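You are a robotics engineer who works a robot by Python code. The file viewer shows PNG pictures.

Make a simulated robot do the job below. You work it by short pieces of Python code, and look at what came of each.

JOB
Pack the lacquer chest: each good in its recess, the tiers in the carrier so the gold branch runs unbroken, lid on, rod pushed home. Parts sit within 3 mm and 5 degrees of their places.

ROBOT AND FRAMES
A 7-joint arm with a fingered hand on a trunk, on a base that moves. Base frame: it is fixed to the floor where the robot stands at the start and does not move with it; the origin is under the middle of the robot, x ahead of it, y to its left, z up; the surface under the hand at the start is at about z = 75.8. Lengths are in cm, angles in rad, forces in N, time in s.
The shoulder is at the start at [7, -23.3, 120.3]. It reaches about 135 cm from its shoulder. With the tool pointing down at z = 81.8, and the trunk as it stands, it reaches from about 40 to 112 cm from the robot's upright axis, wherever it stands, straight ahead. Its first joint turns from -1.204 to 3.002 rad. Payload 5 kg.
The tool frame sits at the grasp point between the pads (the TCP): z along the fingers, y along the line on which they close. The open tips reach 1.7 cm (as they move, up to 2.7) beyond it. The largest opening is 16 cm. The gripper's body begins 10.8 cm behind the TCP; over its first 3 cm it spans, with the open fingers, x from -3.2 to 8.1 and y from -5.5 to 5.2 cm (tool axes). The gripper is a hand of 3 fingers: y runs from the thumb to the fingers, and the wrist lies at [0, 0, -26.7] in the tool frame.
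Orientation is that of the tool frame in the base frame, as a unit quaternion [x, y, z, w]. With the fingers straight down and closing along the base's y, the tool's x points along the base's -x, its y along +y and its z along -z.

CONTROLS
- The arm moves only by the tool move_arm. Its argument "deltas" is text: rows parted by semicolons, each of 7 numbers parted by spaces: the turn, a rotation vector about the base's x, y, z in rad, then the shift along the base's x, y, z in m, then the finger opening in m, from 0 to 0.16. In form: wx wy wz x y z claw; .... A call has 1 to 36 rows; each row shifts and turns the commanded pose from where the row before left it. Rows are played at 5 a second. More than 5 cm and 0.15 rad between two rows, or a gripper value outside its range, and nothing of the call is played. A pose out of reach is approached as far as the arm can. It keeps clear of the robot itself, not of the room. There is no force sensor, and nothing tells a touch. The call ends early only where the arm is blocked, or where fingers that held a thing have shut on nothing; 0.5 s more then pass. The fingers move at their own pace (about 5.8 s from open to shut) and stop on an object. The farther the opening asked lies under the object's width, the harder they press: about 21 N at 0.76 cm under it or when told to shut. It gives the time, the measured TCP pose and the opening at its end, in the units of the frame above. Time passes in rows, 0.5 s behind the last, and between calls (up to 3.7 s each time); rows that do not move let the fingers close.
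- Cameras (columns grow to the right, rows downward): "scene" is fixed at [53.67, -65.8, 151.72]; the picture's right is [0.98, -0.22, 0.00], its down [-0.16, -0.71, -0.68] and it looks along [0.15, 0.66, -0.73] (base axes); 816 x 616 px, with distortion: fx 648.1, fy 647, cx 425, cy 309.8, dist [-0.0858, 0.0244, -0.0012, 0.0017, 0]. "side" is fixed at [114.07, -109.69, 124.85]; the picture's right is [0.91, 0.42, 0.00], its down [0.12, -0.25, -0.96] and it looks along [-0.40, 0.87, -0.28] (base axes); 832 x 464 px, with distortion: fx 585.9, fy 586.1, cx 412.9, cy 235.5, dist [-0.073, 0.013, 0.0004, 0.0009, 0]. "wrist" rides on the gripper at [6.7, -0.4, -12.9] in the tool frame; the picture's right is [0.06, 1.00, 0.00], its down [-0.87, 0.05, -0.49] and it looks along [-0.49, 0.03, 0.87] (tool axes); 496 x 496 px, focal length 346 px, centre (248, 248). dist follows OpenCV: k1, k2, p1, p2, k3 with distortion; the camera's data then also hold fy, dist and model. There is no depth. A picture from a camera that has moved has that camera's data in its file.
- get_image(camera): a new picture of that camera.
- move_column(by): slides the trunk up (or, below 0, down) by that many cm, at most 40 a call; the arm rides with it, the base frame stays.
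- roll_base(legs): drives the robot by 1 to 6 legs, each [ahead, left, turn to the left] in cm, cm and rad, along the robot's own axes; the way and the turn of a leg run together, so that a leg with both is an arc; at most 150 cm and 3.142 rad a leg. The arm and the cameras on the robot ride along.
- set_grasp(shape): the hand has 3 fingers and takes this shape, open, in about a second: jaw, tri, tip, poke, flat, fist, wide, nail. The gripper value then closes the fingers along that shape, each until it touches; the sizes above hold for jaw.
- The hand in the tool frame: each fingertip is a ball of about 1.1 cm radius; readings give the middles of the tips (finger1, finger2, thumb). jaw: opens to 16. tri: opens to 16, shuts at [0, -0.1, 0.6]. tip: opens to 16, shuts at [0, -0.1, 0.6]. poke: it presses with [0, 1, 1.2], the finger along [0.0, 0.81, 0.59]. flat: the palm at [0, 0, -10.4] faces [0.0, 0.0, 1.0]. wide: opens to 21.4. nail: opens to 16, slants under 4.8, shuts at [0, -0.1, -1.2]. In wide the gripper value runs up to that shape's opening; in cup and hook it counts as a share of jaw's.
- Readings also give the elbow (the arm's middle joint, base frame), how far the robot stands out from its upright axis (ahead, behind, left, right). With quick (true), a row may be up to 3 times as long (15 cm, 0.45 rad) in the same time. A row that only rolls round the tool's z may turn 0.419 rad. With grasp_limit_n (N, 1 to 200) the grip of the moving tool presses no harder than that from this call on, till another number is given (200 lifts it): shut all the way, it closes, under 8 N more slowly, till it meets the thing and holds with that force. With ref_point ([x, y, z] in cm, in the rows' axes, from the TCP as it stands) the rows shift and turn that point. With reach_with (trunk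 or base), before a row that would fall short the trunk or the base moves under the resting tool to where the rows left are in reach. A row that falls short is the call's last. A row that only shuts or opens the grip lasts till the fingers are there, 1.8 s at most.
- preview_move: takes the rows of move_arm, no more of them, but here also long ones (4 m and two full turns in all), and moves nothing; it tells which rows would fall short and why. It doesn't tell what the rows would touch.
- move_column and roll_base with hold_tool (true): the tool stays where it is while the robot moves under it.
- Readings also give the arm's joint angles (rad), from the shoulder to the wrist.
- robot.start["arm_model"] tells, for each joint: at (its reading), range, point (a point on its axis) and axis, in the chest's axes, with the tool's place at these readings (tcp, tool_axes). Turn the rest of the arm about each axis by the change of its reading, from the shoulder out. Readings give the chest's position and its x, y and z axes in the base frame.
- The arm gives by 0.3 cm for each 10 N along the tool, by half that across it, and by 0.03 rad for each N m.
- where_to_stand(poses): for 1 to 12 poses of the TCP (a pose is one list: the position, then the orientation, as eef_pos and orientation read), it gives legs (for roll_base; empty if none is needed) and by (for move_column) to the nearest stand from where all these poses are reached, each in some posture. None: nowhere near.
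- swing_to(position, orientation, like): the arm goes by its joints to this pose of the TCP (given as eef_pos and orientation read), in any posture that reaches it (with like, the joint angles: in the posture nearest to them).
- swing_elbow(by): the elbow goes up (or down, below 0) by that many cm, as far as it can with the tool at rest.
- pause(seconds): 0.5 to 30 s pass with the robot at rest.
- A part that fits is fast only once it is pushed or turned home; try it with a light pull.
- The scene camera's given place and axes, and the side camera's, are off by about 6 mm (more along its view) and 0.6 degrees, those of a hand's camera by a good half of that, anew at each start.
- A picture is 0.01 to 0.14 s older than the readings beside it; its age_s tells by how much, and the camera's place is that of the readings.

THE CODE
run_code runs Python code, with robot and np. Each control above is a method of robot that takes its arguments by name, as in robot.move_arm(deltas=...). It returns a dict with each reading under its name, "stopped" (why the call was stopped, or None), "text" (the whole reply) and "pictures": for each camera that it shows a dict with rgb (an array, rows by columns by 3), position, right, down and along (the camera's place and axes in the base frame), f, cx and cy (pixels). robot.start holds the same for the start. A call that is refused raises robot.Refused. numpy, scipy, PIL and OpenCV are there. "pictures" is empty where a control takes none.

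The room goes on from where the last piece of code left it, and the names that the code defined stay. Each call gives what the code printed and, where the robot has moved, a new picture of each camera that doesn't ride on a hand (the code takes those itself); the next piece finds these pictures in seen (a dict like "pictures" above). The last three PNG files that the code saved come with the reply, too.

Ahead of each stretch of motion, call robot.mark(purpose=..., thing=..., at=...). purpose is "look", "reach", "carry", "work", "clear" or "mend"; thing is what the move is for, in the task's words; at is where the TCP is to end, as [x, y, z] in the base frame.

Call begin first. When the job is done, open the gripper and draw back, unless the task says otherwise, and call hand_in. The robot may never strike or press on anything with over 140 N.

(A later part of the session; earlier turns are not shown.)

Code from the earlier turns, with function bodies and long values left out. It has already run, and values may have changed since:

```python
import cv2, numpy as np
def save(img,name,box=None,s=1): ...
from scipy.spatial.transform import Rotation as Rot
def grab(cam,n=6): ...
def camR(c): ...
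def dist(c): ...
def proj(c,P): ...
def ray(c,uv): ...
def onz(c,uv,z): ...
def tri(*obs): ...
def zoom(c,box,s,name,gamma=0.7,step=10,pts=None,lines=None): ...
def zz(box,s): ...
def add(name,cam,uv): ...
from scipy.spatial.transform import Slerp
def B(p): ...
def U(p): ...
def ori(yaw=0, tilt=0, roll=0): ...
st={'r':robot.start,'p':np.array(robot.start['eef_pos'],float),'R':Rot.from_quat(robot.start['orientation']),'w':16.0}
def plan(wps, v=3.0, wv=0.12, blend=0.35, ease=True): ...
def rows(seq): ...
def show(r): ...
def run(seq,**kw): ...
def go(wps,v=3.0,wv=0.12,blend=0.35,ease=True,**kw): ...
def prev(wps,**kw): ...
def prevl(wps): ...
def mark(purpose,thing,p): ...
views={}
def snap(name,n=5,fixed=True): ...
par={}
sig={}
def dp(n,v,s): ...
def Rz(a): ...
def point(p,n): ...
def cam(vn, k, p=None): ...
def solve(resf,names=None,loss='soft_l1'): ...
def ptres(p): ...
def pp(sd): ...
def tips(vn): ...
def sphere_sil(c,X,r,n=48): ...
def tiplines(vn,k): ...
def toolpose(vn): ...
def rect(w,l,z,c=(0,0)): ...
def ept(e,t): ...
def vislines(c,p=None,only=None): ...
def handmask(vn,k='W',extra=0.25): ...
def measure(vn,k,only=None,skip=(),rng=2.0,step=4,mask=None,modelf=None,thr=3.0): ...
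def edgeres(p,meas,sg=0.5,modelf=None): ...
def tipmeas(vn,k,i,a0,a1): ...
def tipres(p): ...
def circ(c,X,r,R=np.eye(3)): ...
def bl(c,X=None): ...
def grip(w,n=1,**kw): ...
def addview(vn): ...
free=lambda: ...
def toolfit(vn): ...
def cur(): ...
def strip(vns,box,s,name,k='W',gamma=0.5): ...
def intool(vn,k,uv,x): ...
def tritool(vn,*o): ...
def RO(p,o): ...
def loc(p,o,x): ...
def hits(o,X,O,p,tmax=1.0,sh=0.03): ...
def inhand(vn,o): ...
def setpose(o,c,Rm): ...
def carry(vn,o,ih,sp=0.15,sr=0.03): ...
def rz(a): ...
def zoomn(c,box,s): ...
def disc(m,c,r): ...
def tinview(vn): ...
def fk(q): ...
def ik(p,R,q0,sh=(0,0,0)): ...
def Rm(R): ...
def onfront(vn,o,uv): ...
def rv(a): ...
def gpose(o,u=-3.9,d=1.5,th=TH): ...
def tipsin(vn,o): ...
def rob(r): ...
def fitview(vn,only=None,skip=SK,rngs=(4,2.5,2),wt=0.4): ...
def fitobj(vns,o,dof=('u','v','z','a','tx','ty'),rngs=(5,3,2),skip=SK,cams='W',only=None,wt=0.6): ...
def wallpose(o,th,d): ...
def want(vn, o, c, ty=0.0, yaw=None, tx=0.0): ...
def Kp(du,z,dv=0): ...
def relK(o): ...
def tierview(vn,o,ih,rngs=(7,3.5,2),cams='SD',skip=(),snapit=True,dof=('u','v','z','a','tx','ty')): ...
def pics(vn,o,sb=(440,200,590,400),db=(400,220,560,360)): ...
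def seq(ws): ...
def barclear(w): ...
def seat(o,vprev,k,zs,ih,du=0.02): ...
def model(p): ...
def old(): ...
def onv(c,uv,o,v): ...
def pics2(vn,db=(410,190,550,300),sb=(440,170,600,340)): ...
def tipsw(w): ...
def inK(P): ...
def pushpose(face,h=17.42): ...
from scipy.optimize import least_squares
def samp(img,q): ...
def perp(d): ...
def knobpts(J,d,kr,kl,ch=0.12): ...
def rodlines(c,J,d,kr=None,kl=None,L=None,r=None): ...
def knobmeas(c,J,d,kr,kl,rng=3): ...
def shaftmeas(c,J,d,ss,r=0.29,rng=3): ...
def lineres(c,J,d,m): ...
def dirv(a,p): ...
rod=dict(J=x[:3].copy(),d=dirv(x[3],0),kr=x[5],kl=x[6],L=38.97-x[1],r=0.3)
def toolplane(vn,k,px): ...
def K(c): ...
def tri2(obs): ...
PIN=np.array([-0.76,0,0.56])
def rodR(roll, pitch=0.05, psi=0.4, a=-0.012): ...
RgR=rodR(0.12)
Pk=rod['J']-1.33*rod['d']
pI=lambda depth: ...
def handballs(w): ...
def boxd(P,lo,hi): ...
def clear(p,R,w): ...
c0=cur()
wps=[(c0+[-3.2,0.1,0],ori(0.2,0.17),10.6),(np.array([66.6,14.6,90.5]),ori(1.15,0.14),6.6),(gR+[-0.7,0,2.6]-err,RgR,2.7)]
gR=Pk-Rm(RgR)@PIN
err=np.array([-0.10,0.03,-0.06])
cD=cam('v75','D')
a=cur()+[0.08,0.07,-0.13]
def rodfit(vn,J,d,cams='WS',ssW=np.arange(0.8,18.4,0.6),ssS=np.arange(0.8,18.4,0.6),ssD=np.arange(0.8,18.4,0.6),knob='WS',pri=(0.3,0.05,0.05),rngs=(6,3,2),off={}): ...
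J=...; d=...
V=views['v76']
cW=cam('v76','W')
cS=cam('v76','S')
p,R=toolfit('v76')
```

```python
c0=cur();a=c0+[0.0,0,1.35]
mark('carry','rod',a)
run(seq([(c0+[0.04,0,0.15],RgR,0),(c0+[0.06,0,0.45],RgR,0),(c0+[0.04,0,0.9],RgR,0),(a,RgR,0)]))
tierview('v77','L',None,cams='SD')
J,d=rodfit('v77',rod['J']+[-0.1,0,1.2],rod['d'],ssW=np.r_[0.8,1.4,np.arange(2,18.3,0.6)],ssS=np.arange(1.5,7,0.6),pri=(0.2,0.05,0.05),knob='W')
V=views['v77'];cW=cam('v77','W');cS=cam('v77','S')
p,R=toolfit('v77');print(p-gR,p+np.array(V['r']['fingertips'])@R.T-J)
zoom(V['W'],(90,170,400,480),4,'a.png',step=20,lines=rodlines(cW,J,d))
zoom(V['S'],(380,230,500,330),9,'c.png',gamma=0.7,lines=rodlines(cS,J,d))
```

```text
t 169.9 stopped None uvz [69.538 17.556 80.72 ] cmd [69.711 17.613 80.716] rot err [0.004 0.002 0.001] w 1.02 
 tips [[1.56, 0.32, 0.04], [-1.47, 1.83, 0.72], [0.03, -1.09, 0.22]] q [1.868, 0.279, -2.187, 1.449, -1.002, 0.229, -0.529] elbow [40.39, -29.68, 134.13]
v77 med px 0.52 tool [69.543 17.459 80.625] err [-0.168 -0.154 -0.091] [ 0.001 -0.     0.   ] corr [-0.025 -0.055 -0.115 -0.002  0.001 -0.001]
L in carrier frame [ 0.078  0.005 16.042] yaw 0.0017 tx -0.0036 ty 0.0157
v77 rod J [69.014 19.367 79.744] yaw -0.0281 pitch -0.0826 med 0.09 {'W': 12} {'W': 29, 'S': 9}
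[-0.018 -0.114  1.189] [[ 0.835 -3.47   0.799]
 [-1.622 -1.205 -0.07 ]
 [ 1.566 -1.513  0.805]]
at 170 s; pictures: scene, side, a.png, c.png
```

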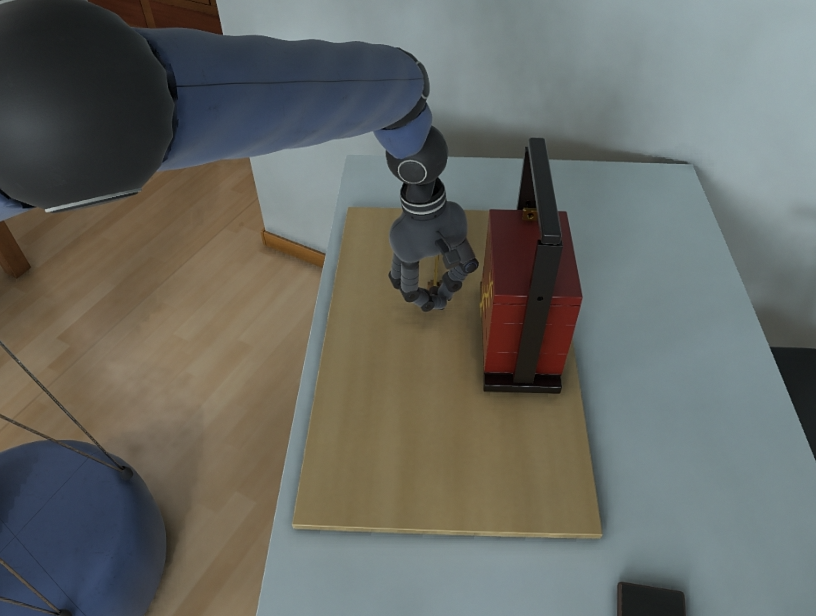

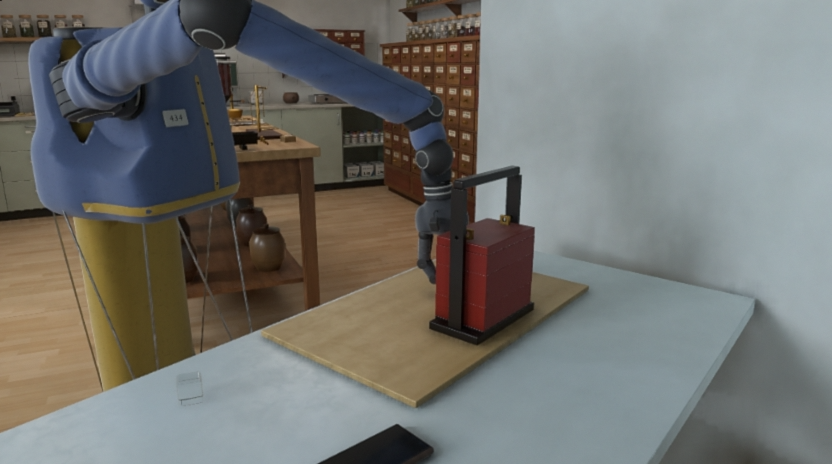

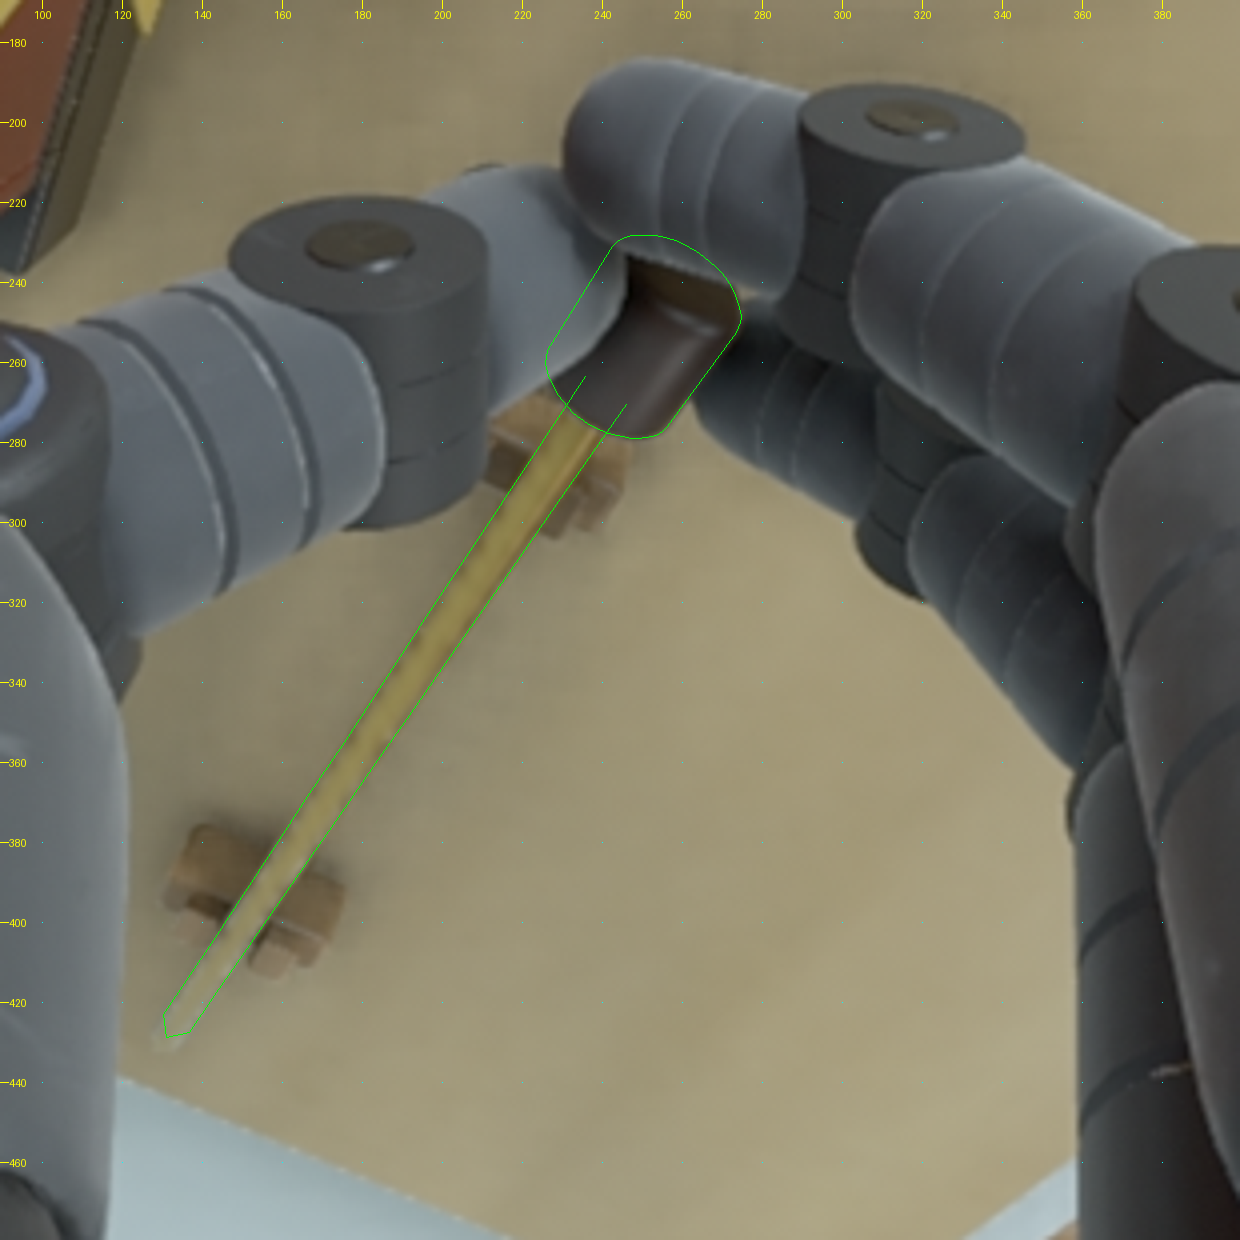

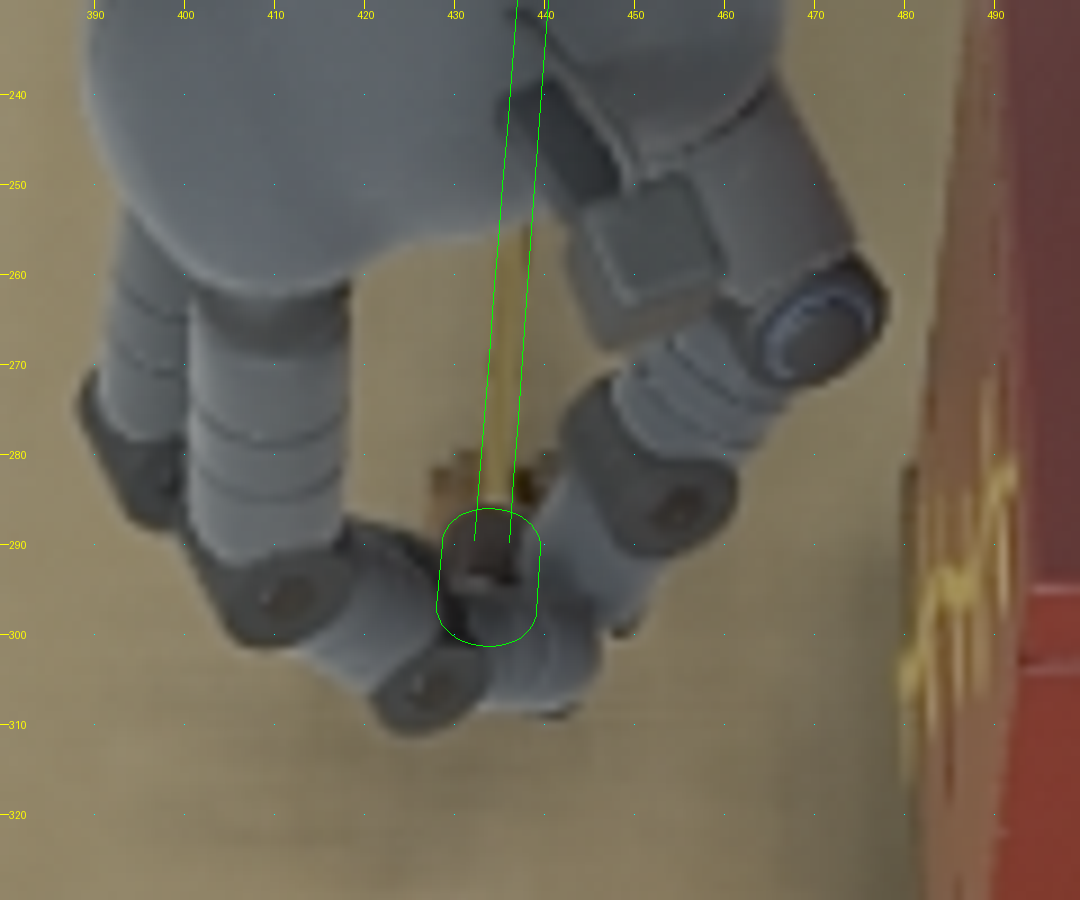

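```python
c0=cur()
a=np.array([69.96,c0[1]-1.1,c0[2]-0.1]);b=np.array([69.93,c0[1]-1.25,79.55])
mark('mend','rod',b)
run(seq([((c0*0.6+a*0.4),RgR,0),(a,RgR,0),((a+b)/2,RgR,0),(b+[0,0,0.12],RgR,0),(b,RgR,0)]))
tierview('v78','L',None,cams='SD')
J,d=rodfit('v78',rod['J']+[-0.05,-1.4,0.05],rod['d'],ssW=np.r_[0.8,1.4,2,2.6,np.arange(5.8,14,0.6)],ssS=np.arange(4.5,7,0.6),pri=(0.15,0.05,0.01),knob='W')
V=views['v78'];cW=cam('v78','W');cS=cam('v78','S')
p,R=toolfit('v78');print(p+np.array(V['r']['fingertips'])@R.T-J)
zoom(V['W'],(90,170,400,480),4,'a.png',step=20,lines=rodlines(cW,J,d))
zoom(V['S'],(380,230,500,330),9,'c.png',gamma=0.7,lines=rodlines(cS,J,d))
```

```text
t 171.2 stopped None uvz [70.045 16.612 79.52 ] cmd [69.93  16.363 79.55 ] rot err [ 0.006  0.001 -0.001] w 0.87 
 tips [[1.45, 0.84, 0.41], [-1.48, 1.6, 0.51], [-0.02, -1.52, 0.51]] q [1.855, 0.295, -2.192, 1.45, -0.993, 0.216, -0.539] elbow [40.42, -30.71, 133.46]
v78 med px 0.47 tool [69.988 16.407 79.499] err [ 0.058  0.044 -0.051] [ 0.007  0.002 -0.001] corr [-0.043  0.012 -0.031  0.     0.    -0.001]
L in carrier frame [ 0.086 -0.002 16.007] yaw 0.0022 tx 0.0055 ty 0.0121
v78 rod J [69.395 18.6   78.424] yaw -0.0372 pitch -0.0002 med 0.68 {'W': 26} {'W': 16, 'S': 5}
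[[ 0.423 -3.828  0.55 ]
 [-1.377 -1.398  0.369]
 [ 2.04  -1.574  0.768]]
at 171 s; pictures: scene, side, a.png, c.png
```

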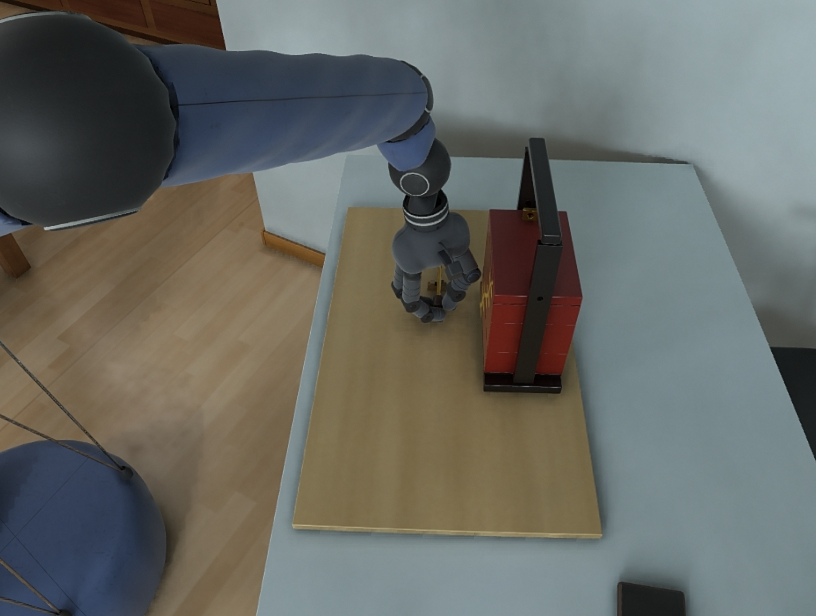

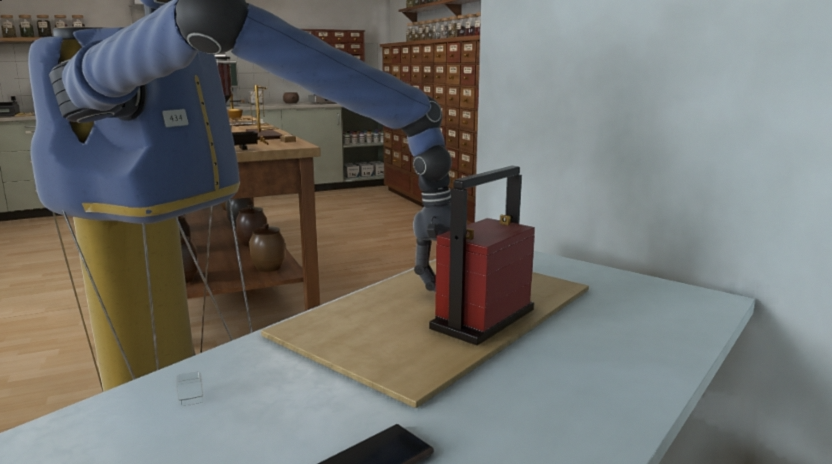

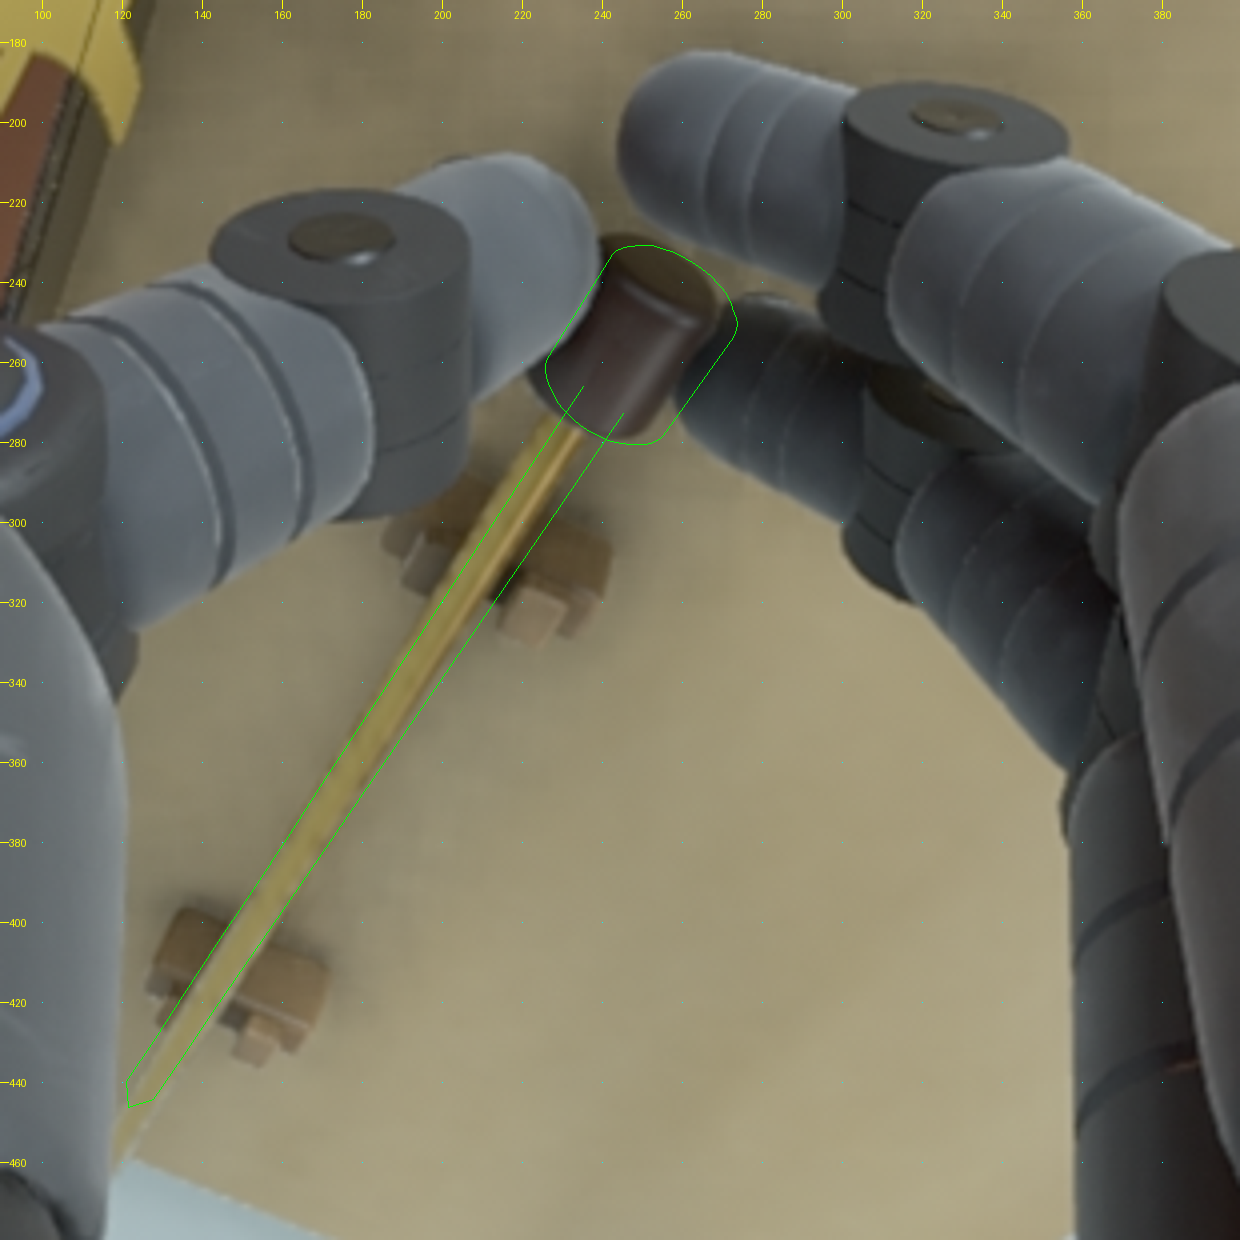

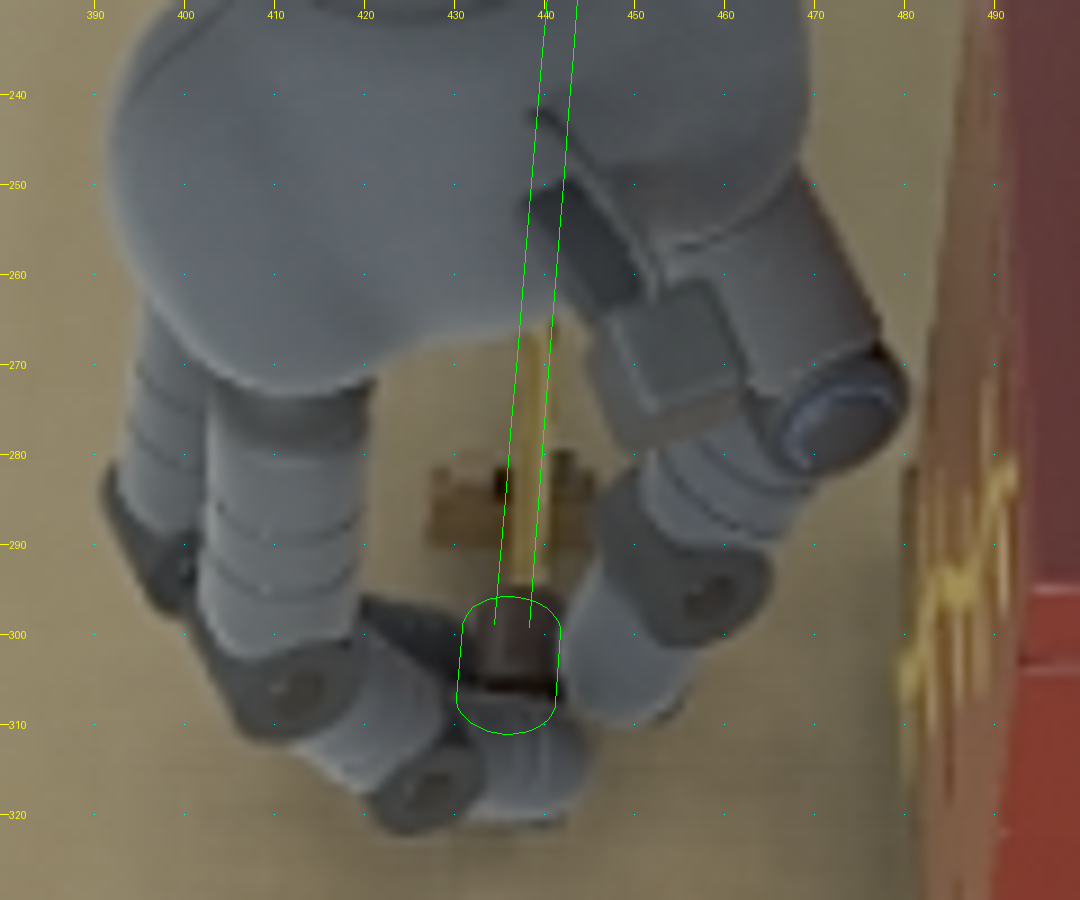

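```python
J,d=rodfit('v78',np.array([69.68,18.45,78.95]),dirv(-0.01,0.05),ssW=np.r_[0.8,1.4,2,2.6,np.arange(5.8,17,0.6)],ssS=np.r_[1.2,1.6,np.arange(4.5,7.5,0.5)],pri=(0.3,0.05,0.1),knob='W',rngs=(4,3,2))
print(p+np.array(V['r']['fingertips'])@R.T-J)
for s_ in(3.4,4.2,15.3,19.3): print(s_,J+s_*d)
zoom(V['W'],(90,210,290,490),5,'a.png',step=20,lines=rodlines(cW,J,d))
zoom(V['S'],(410,255,470,325),16,'c.png',gamma=0.7,lines=rodlines(cS,J,d))
zoom(views['v75']['W'],(170,250,270,330),12,'b.png',gamma=0.7)
```

```text
v78 rod J [69.651 18.389 78.628] yaw 0.0075 pitch -0.1577 med 0.21 {'W': 26} {'W': 22, 'S': 8}
[[ 0.166 -3.617  0.346]
 [-1.633 -1.187  0.166]
 [ 1.784 -1.364  0.565]]
3.4 [69.666 21.747 78.094]
4.2 [69.67  22.537 77.968]
15.3 [69.719 33.499 76.224]
19.3 [69.737 37.449 75.596]
at 171 s; pictures: a.png, c.png, b.png
```

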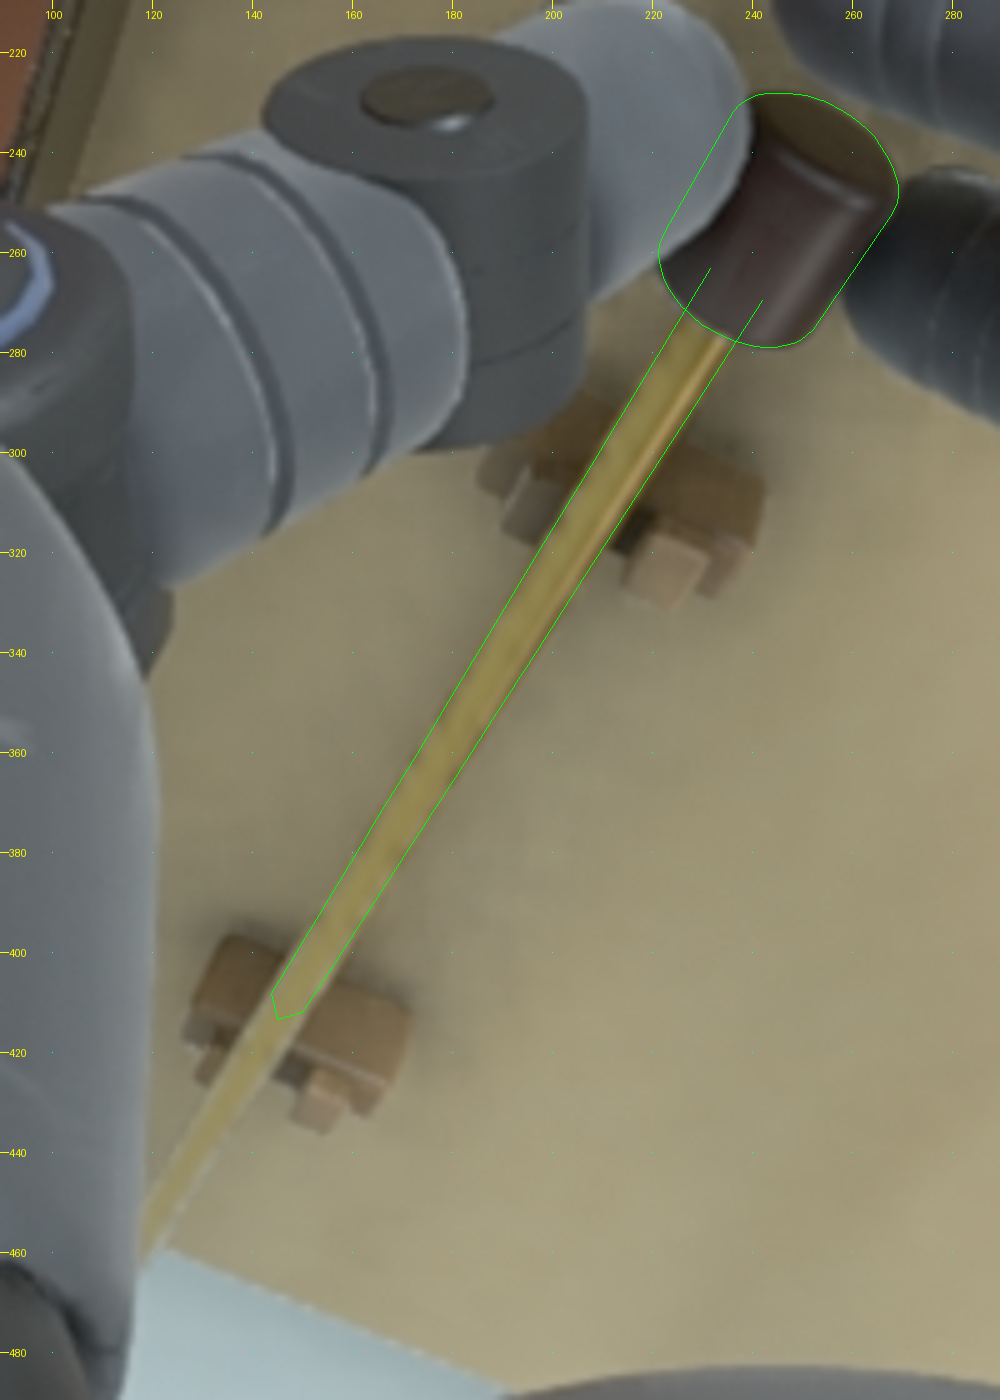

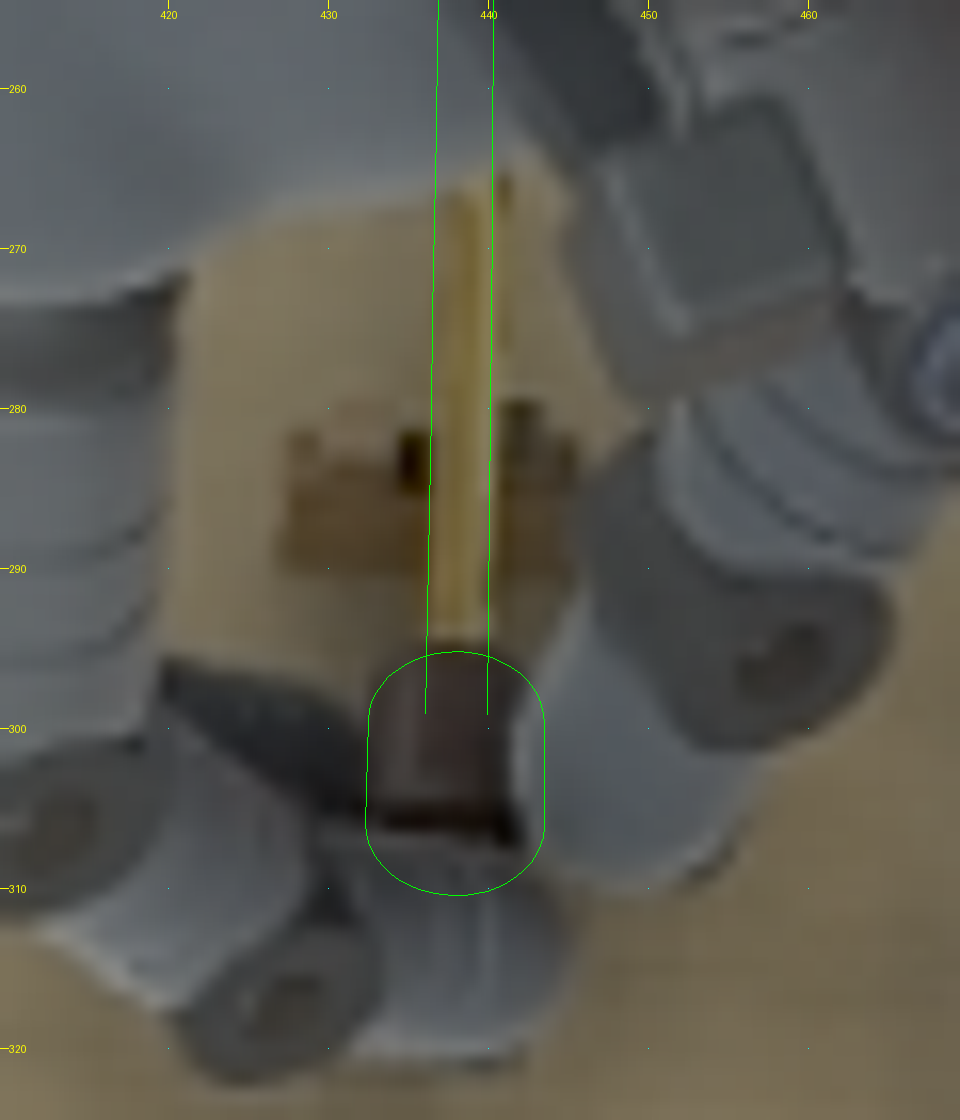

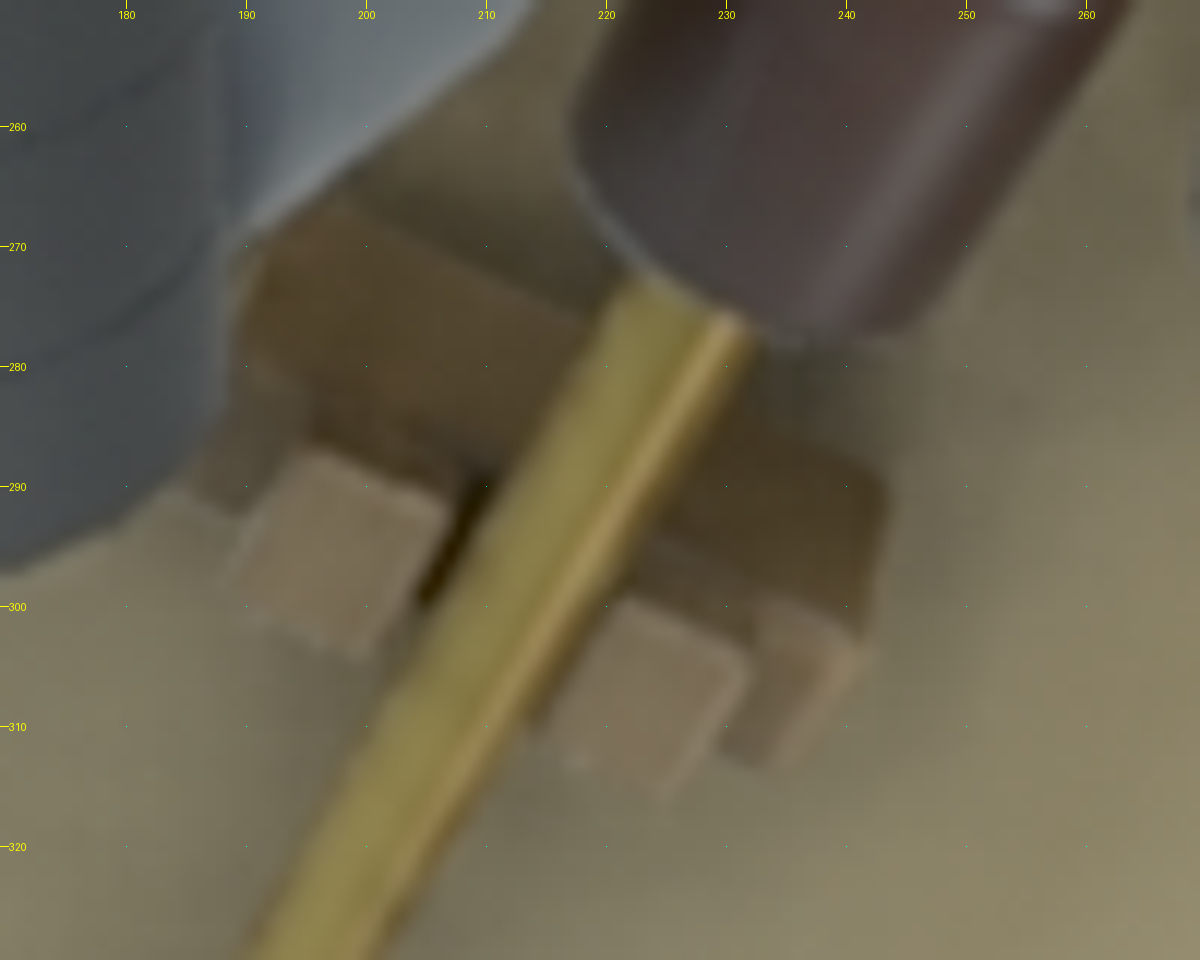

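```python
c0=cur();R1=rv([0,0,0.014])*RgR
a=c0+[-0.30,0,0.25]
mark('mend','rod',a)
run(seq([(c0+[-0.1,0,0.2],rv([0,0,0.007])*RgR,0),(a,R1,0)]))
tierview('v79','L',None,cams='SD')
V=views['v79'];cW=cam('v79','W');cS=cam('v79','S')
J0=rod['J']-1.25*rod['d']
zoom(V['W'],(90,210,290,490),4.5,'a.png',step=20,lines=rodlines(cW,J0,rod['d']))
zoom(V['S'],(410,255,470,325),14,'c.png',gamma=0.7,lines=rodlines(cS,J0,rod['d']))
```

```text
t 172.0 stopped None uvz [69.728 16.398 79.61 ] cmd [69.63  16.363 79.8  ] rot err [ 0.006  0.003 -0.002] w 0.87 
 tips [[1.45, 0.84, 0.41], [-1.48, 1.6, 0.51], [-0.02, -1.52, 0.51]] q [1.857, 0.3, -2.192, 1.459, -0.99, 0.216, -0.55] elbow [40.32, -30.91, 133.91]
v79 med px 0.42 tool [69.675 16.396 79.664] err [ 0.045  0.034 -0.136] [0.008 0.004 0.001] corr [-0.082  0.022 -0.067 -0.    -0.001  0.   ]
L in carrier frame [ 0.087 -0.004 16.002] yaw 0.0023 tx 0.0064 ty 0.0111
at 172 s; pictures: scene, side, a.png, c.png
```

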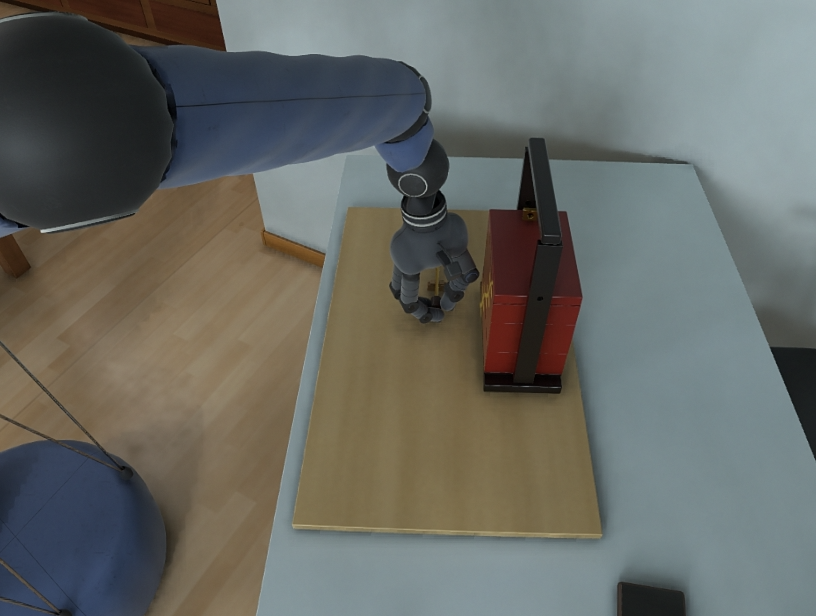

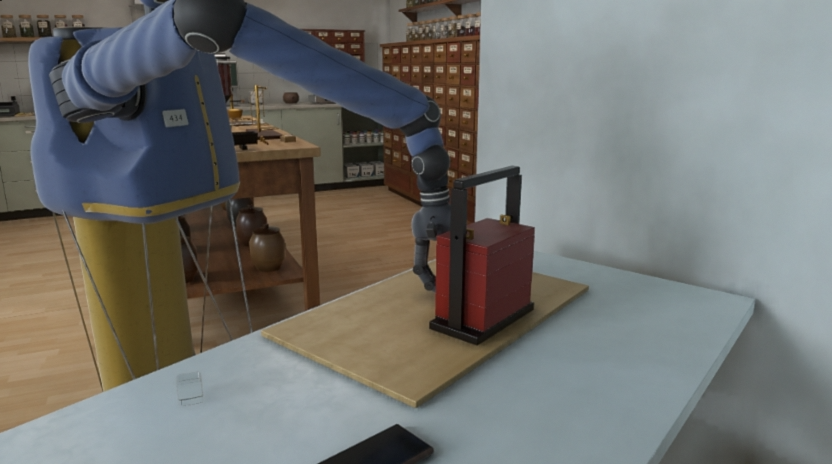

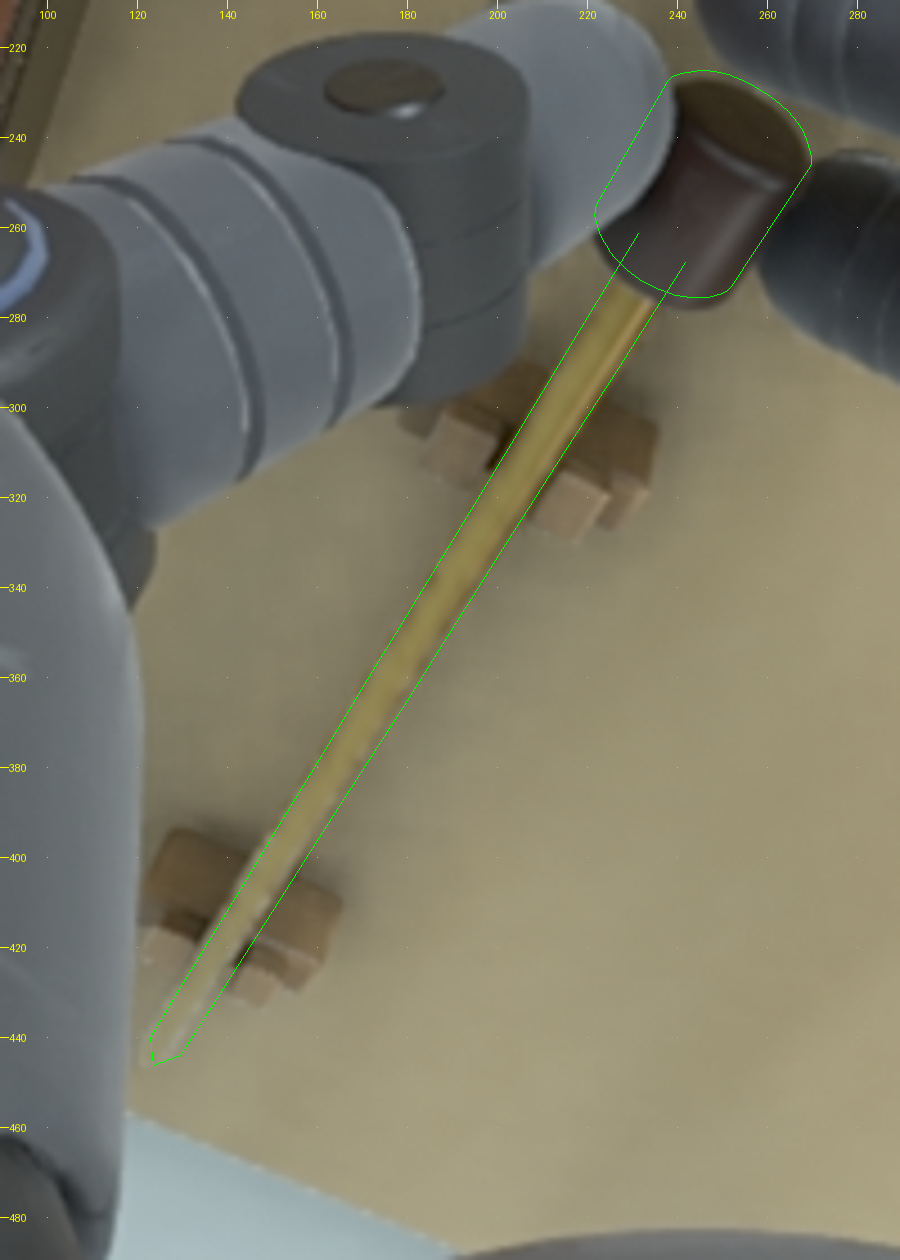

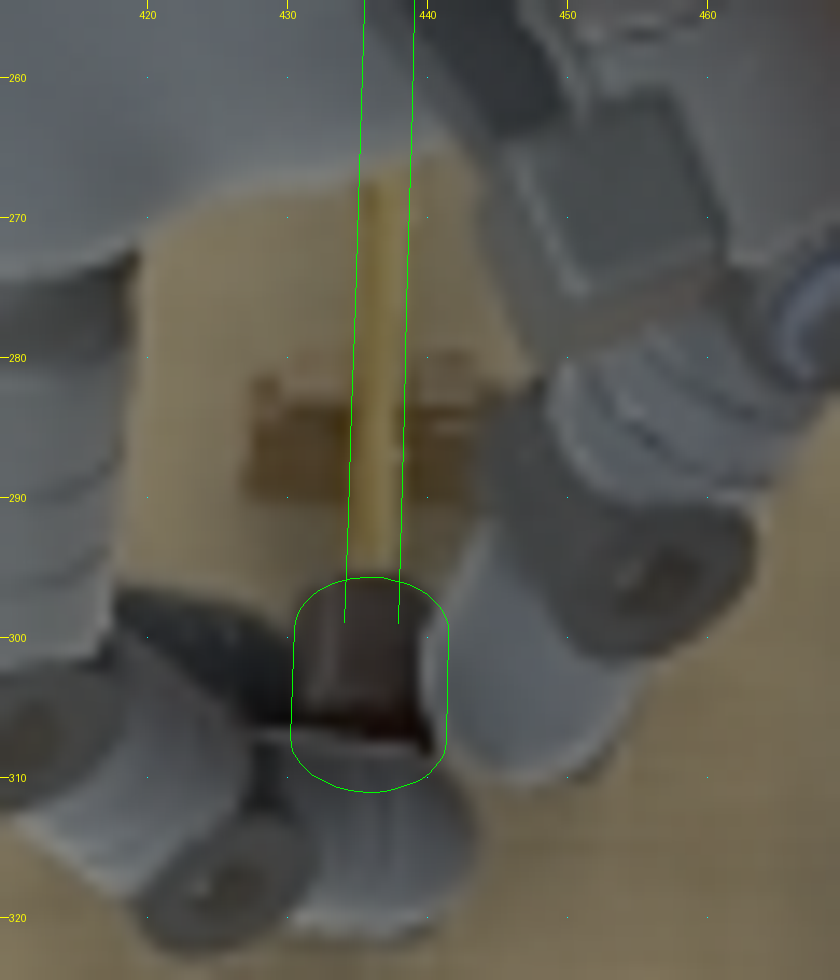

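```python
rod['J']=J0.copy();rod['J'][2]=78.67
RB_=rodR(0.06,0.02,-0.07)
nu=np.array([rod['d'][1],-rod['d'][0],0])
gB=rod['J']-0.25*rod['d']+0.10*nu+[0,0,0.12]-Rm(RB_)@np.array([0,0,0.5])
def inrod(P,J=None): 
    J=rod['J'] if J is None else J;return (np.array(P)-J)@np.array([nu,rod['d'],[0,0,1]]).T
def knobclear(p,R,w):
    T=inrod(p+tipsw(w)@Rm(R).T);n=np.hypot(T[:,0],T[:,2])
    return np.hypot(np.maximum(0,n-0.86),np.maximum(0,abs(T[:,1]+0.95)-0.95))-[1.1,1.1,1.2],T[:,2]+1.57
print(gB,inrod(gB+np.array([[1.49,1.85,0.55],[-1.49,1.5,0.55],[0,-1.85,0.45]])@Rm(RB_).T),clear(gB,RB_,2.7))
err=np.array([0.0,0.02,-0.08]);c0=cur();R1=st['R']
a=c0+[-0.02,0,-0.24]
pre=[(a,R1,0),(a,R1,1.2),(a+[-0.04,0,0],R1,1.7),(a+[-0.08,0,0],R1,2.3)]
sl=Slerp([0,1],Rot.concatenate([R1,RB_]));a2=a+[-0.08,0,0]
tr=[(a2+(gB-err-a2)*t,sl(s),w) for s,t,w in[(0.1,0.0,2.7),(0.33,0.12,2.7),(0.6,0.38,2.7),(0.85,0.72,2.7),(1,1,2.7)]]
for q,Q,w in tr: print(q,*knobclear(q+err,Q,w),clear(q+err,Q,w)['stack'])
```

```text
[69.407 18.122 79.289] [[-1.842 -1.606 -0.074]
 [-1.289  1.342  0.018]
 [ 1.939 -0.38   0.278]] {'stack': -0.24, 'post': 11.89, 'bar': 11.81, 'base': 1.89}
[69.53  16.363 79.56 ] [1.295 0.543 0.643] [1.451 1.46  2.168] 0.29
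[69.515 16.571 79.537] [0.994 0.497 0.696] [1.453 1.486 2.105] 0.04
[69.483 17.023 79.487] [0.557 0.417 0.7  ] [1.438 1.493 2.005] -0.15
[69.441 17.615 79.422] [0.347 0.505 0.65 ] [1.411 1.478 1.892] -0.24
[69.407 18.102 79.369] [0.462 0.853 0.592] [1.382 1.454 1.809] -0.24
at 172 s; pictures: none, as the robot has not moved
```

```python
RB_=rodR(0.085,0.02,-0.07)
gB=rod['J']-0.25*rod['d']+0.10*nu+[0,0,0.17]-Rm(RB_)@np.array([0,0,0.5])
sl=Slerp([0,1],Rot.concatenate([R1,RB_]));e=gB-err+[-0.1,0,0]
tr=[(a2+(e-a2)*np.array([min(1,2*t+0.2),t,t]),sl(s),w) for s,t,w in[(0.1,0.0,2.6),(0.33,0.1,2.6),(0.6,0.33,2.6),(0.85,0.68,2.6),(1,1,2.6)]]
for q,Q,w in tr: print(q,*knobclear(q+err,Q,w))
mark('mend','rod',gB)
run(seq(pre+tr))
tierview('v80','L',None,cams='SD')
V=views['v80'];cW=cam('v80','W');cS=cam('v80','S')
p,R=toolfit('v80');print(p-gB,inrod(p+np.array(V['r']['fingertips'])@R.T))
zoom(V['W'],(0,100,496,496),2.6,'a.png',step=20,lines=rodlines(cW,rod['J'],rod['d'])+tiplines('v80','W'))
zoom(V['S'],(380,230,500,330),9,'c.png',gamma=0.7,lines=rodlines(cS,rod['J'],rod['d']))
```

```text
[69.483 16.363 79.56 ] [1.277 0.542 0.552] [1.452 1.46  2.168]
[69.436 16.536 79.546] [1.023 0.521 0.578] [1.449 1.48  2.129]
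[69.327 16.936 79.513] [0.679 0.51  0.513] [1.434 1.487 2.064]
[69.294 17.545 79.464] [0.44  0.545 0.476] [1.405 1.474 1.983]
[69.294 18.102 79.418] [0.504 0.88  0.452] [1.374 1.451 1.918]
t 174.8 stopped None uvz [69.327 18.349 79.26 ] cmd [69.294 18.102 79.418] rot err [ 0.003 -0.001 -0.003] w 2.53 
 tips [[1.47, 2.38, 0.56], [-1.44, 2.39, 0.66], [0.0, -2.49, 0.51]] q [1.805, 0.267, -2.112, 1.391, -1.098, 0.218, -0.101] elbow [41.39, -28.97, 131.24]
v80 med px 0.77 tool [69.249 18.213 79.204] err [-0.046  0.112 -0.214] [ 0.001 -0.003 -0.003] corr [-0.028  0.009 -0.018 -0.    -0.001  0.   ]
L in carrier frame [ 0.093 -0.002 15.99 ] yaw 0.0036 tx 0.0093 ty 0.0072
[-0.146  0.092 -0.134] [[-2.509 -1.451 -0.268]
 [-2.304  1.454 -0.288]
 [ 2.43  -0.341  0.24 ]]
at 175 s; pictures: scene, side, a.png, c.png
```

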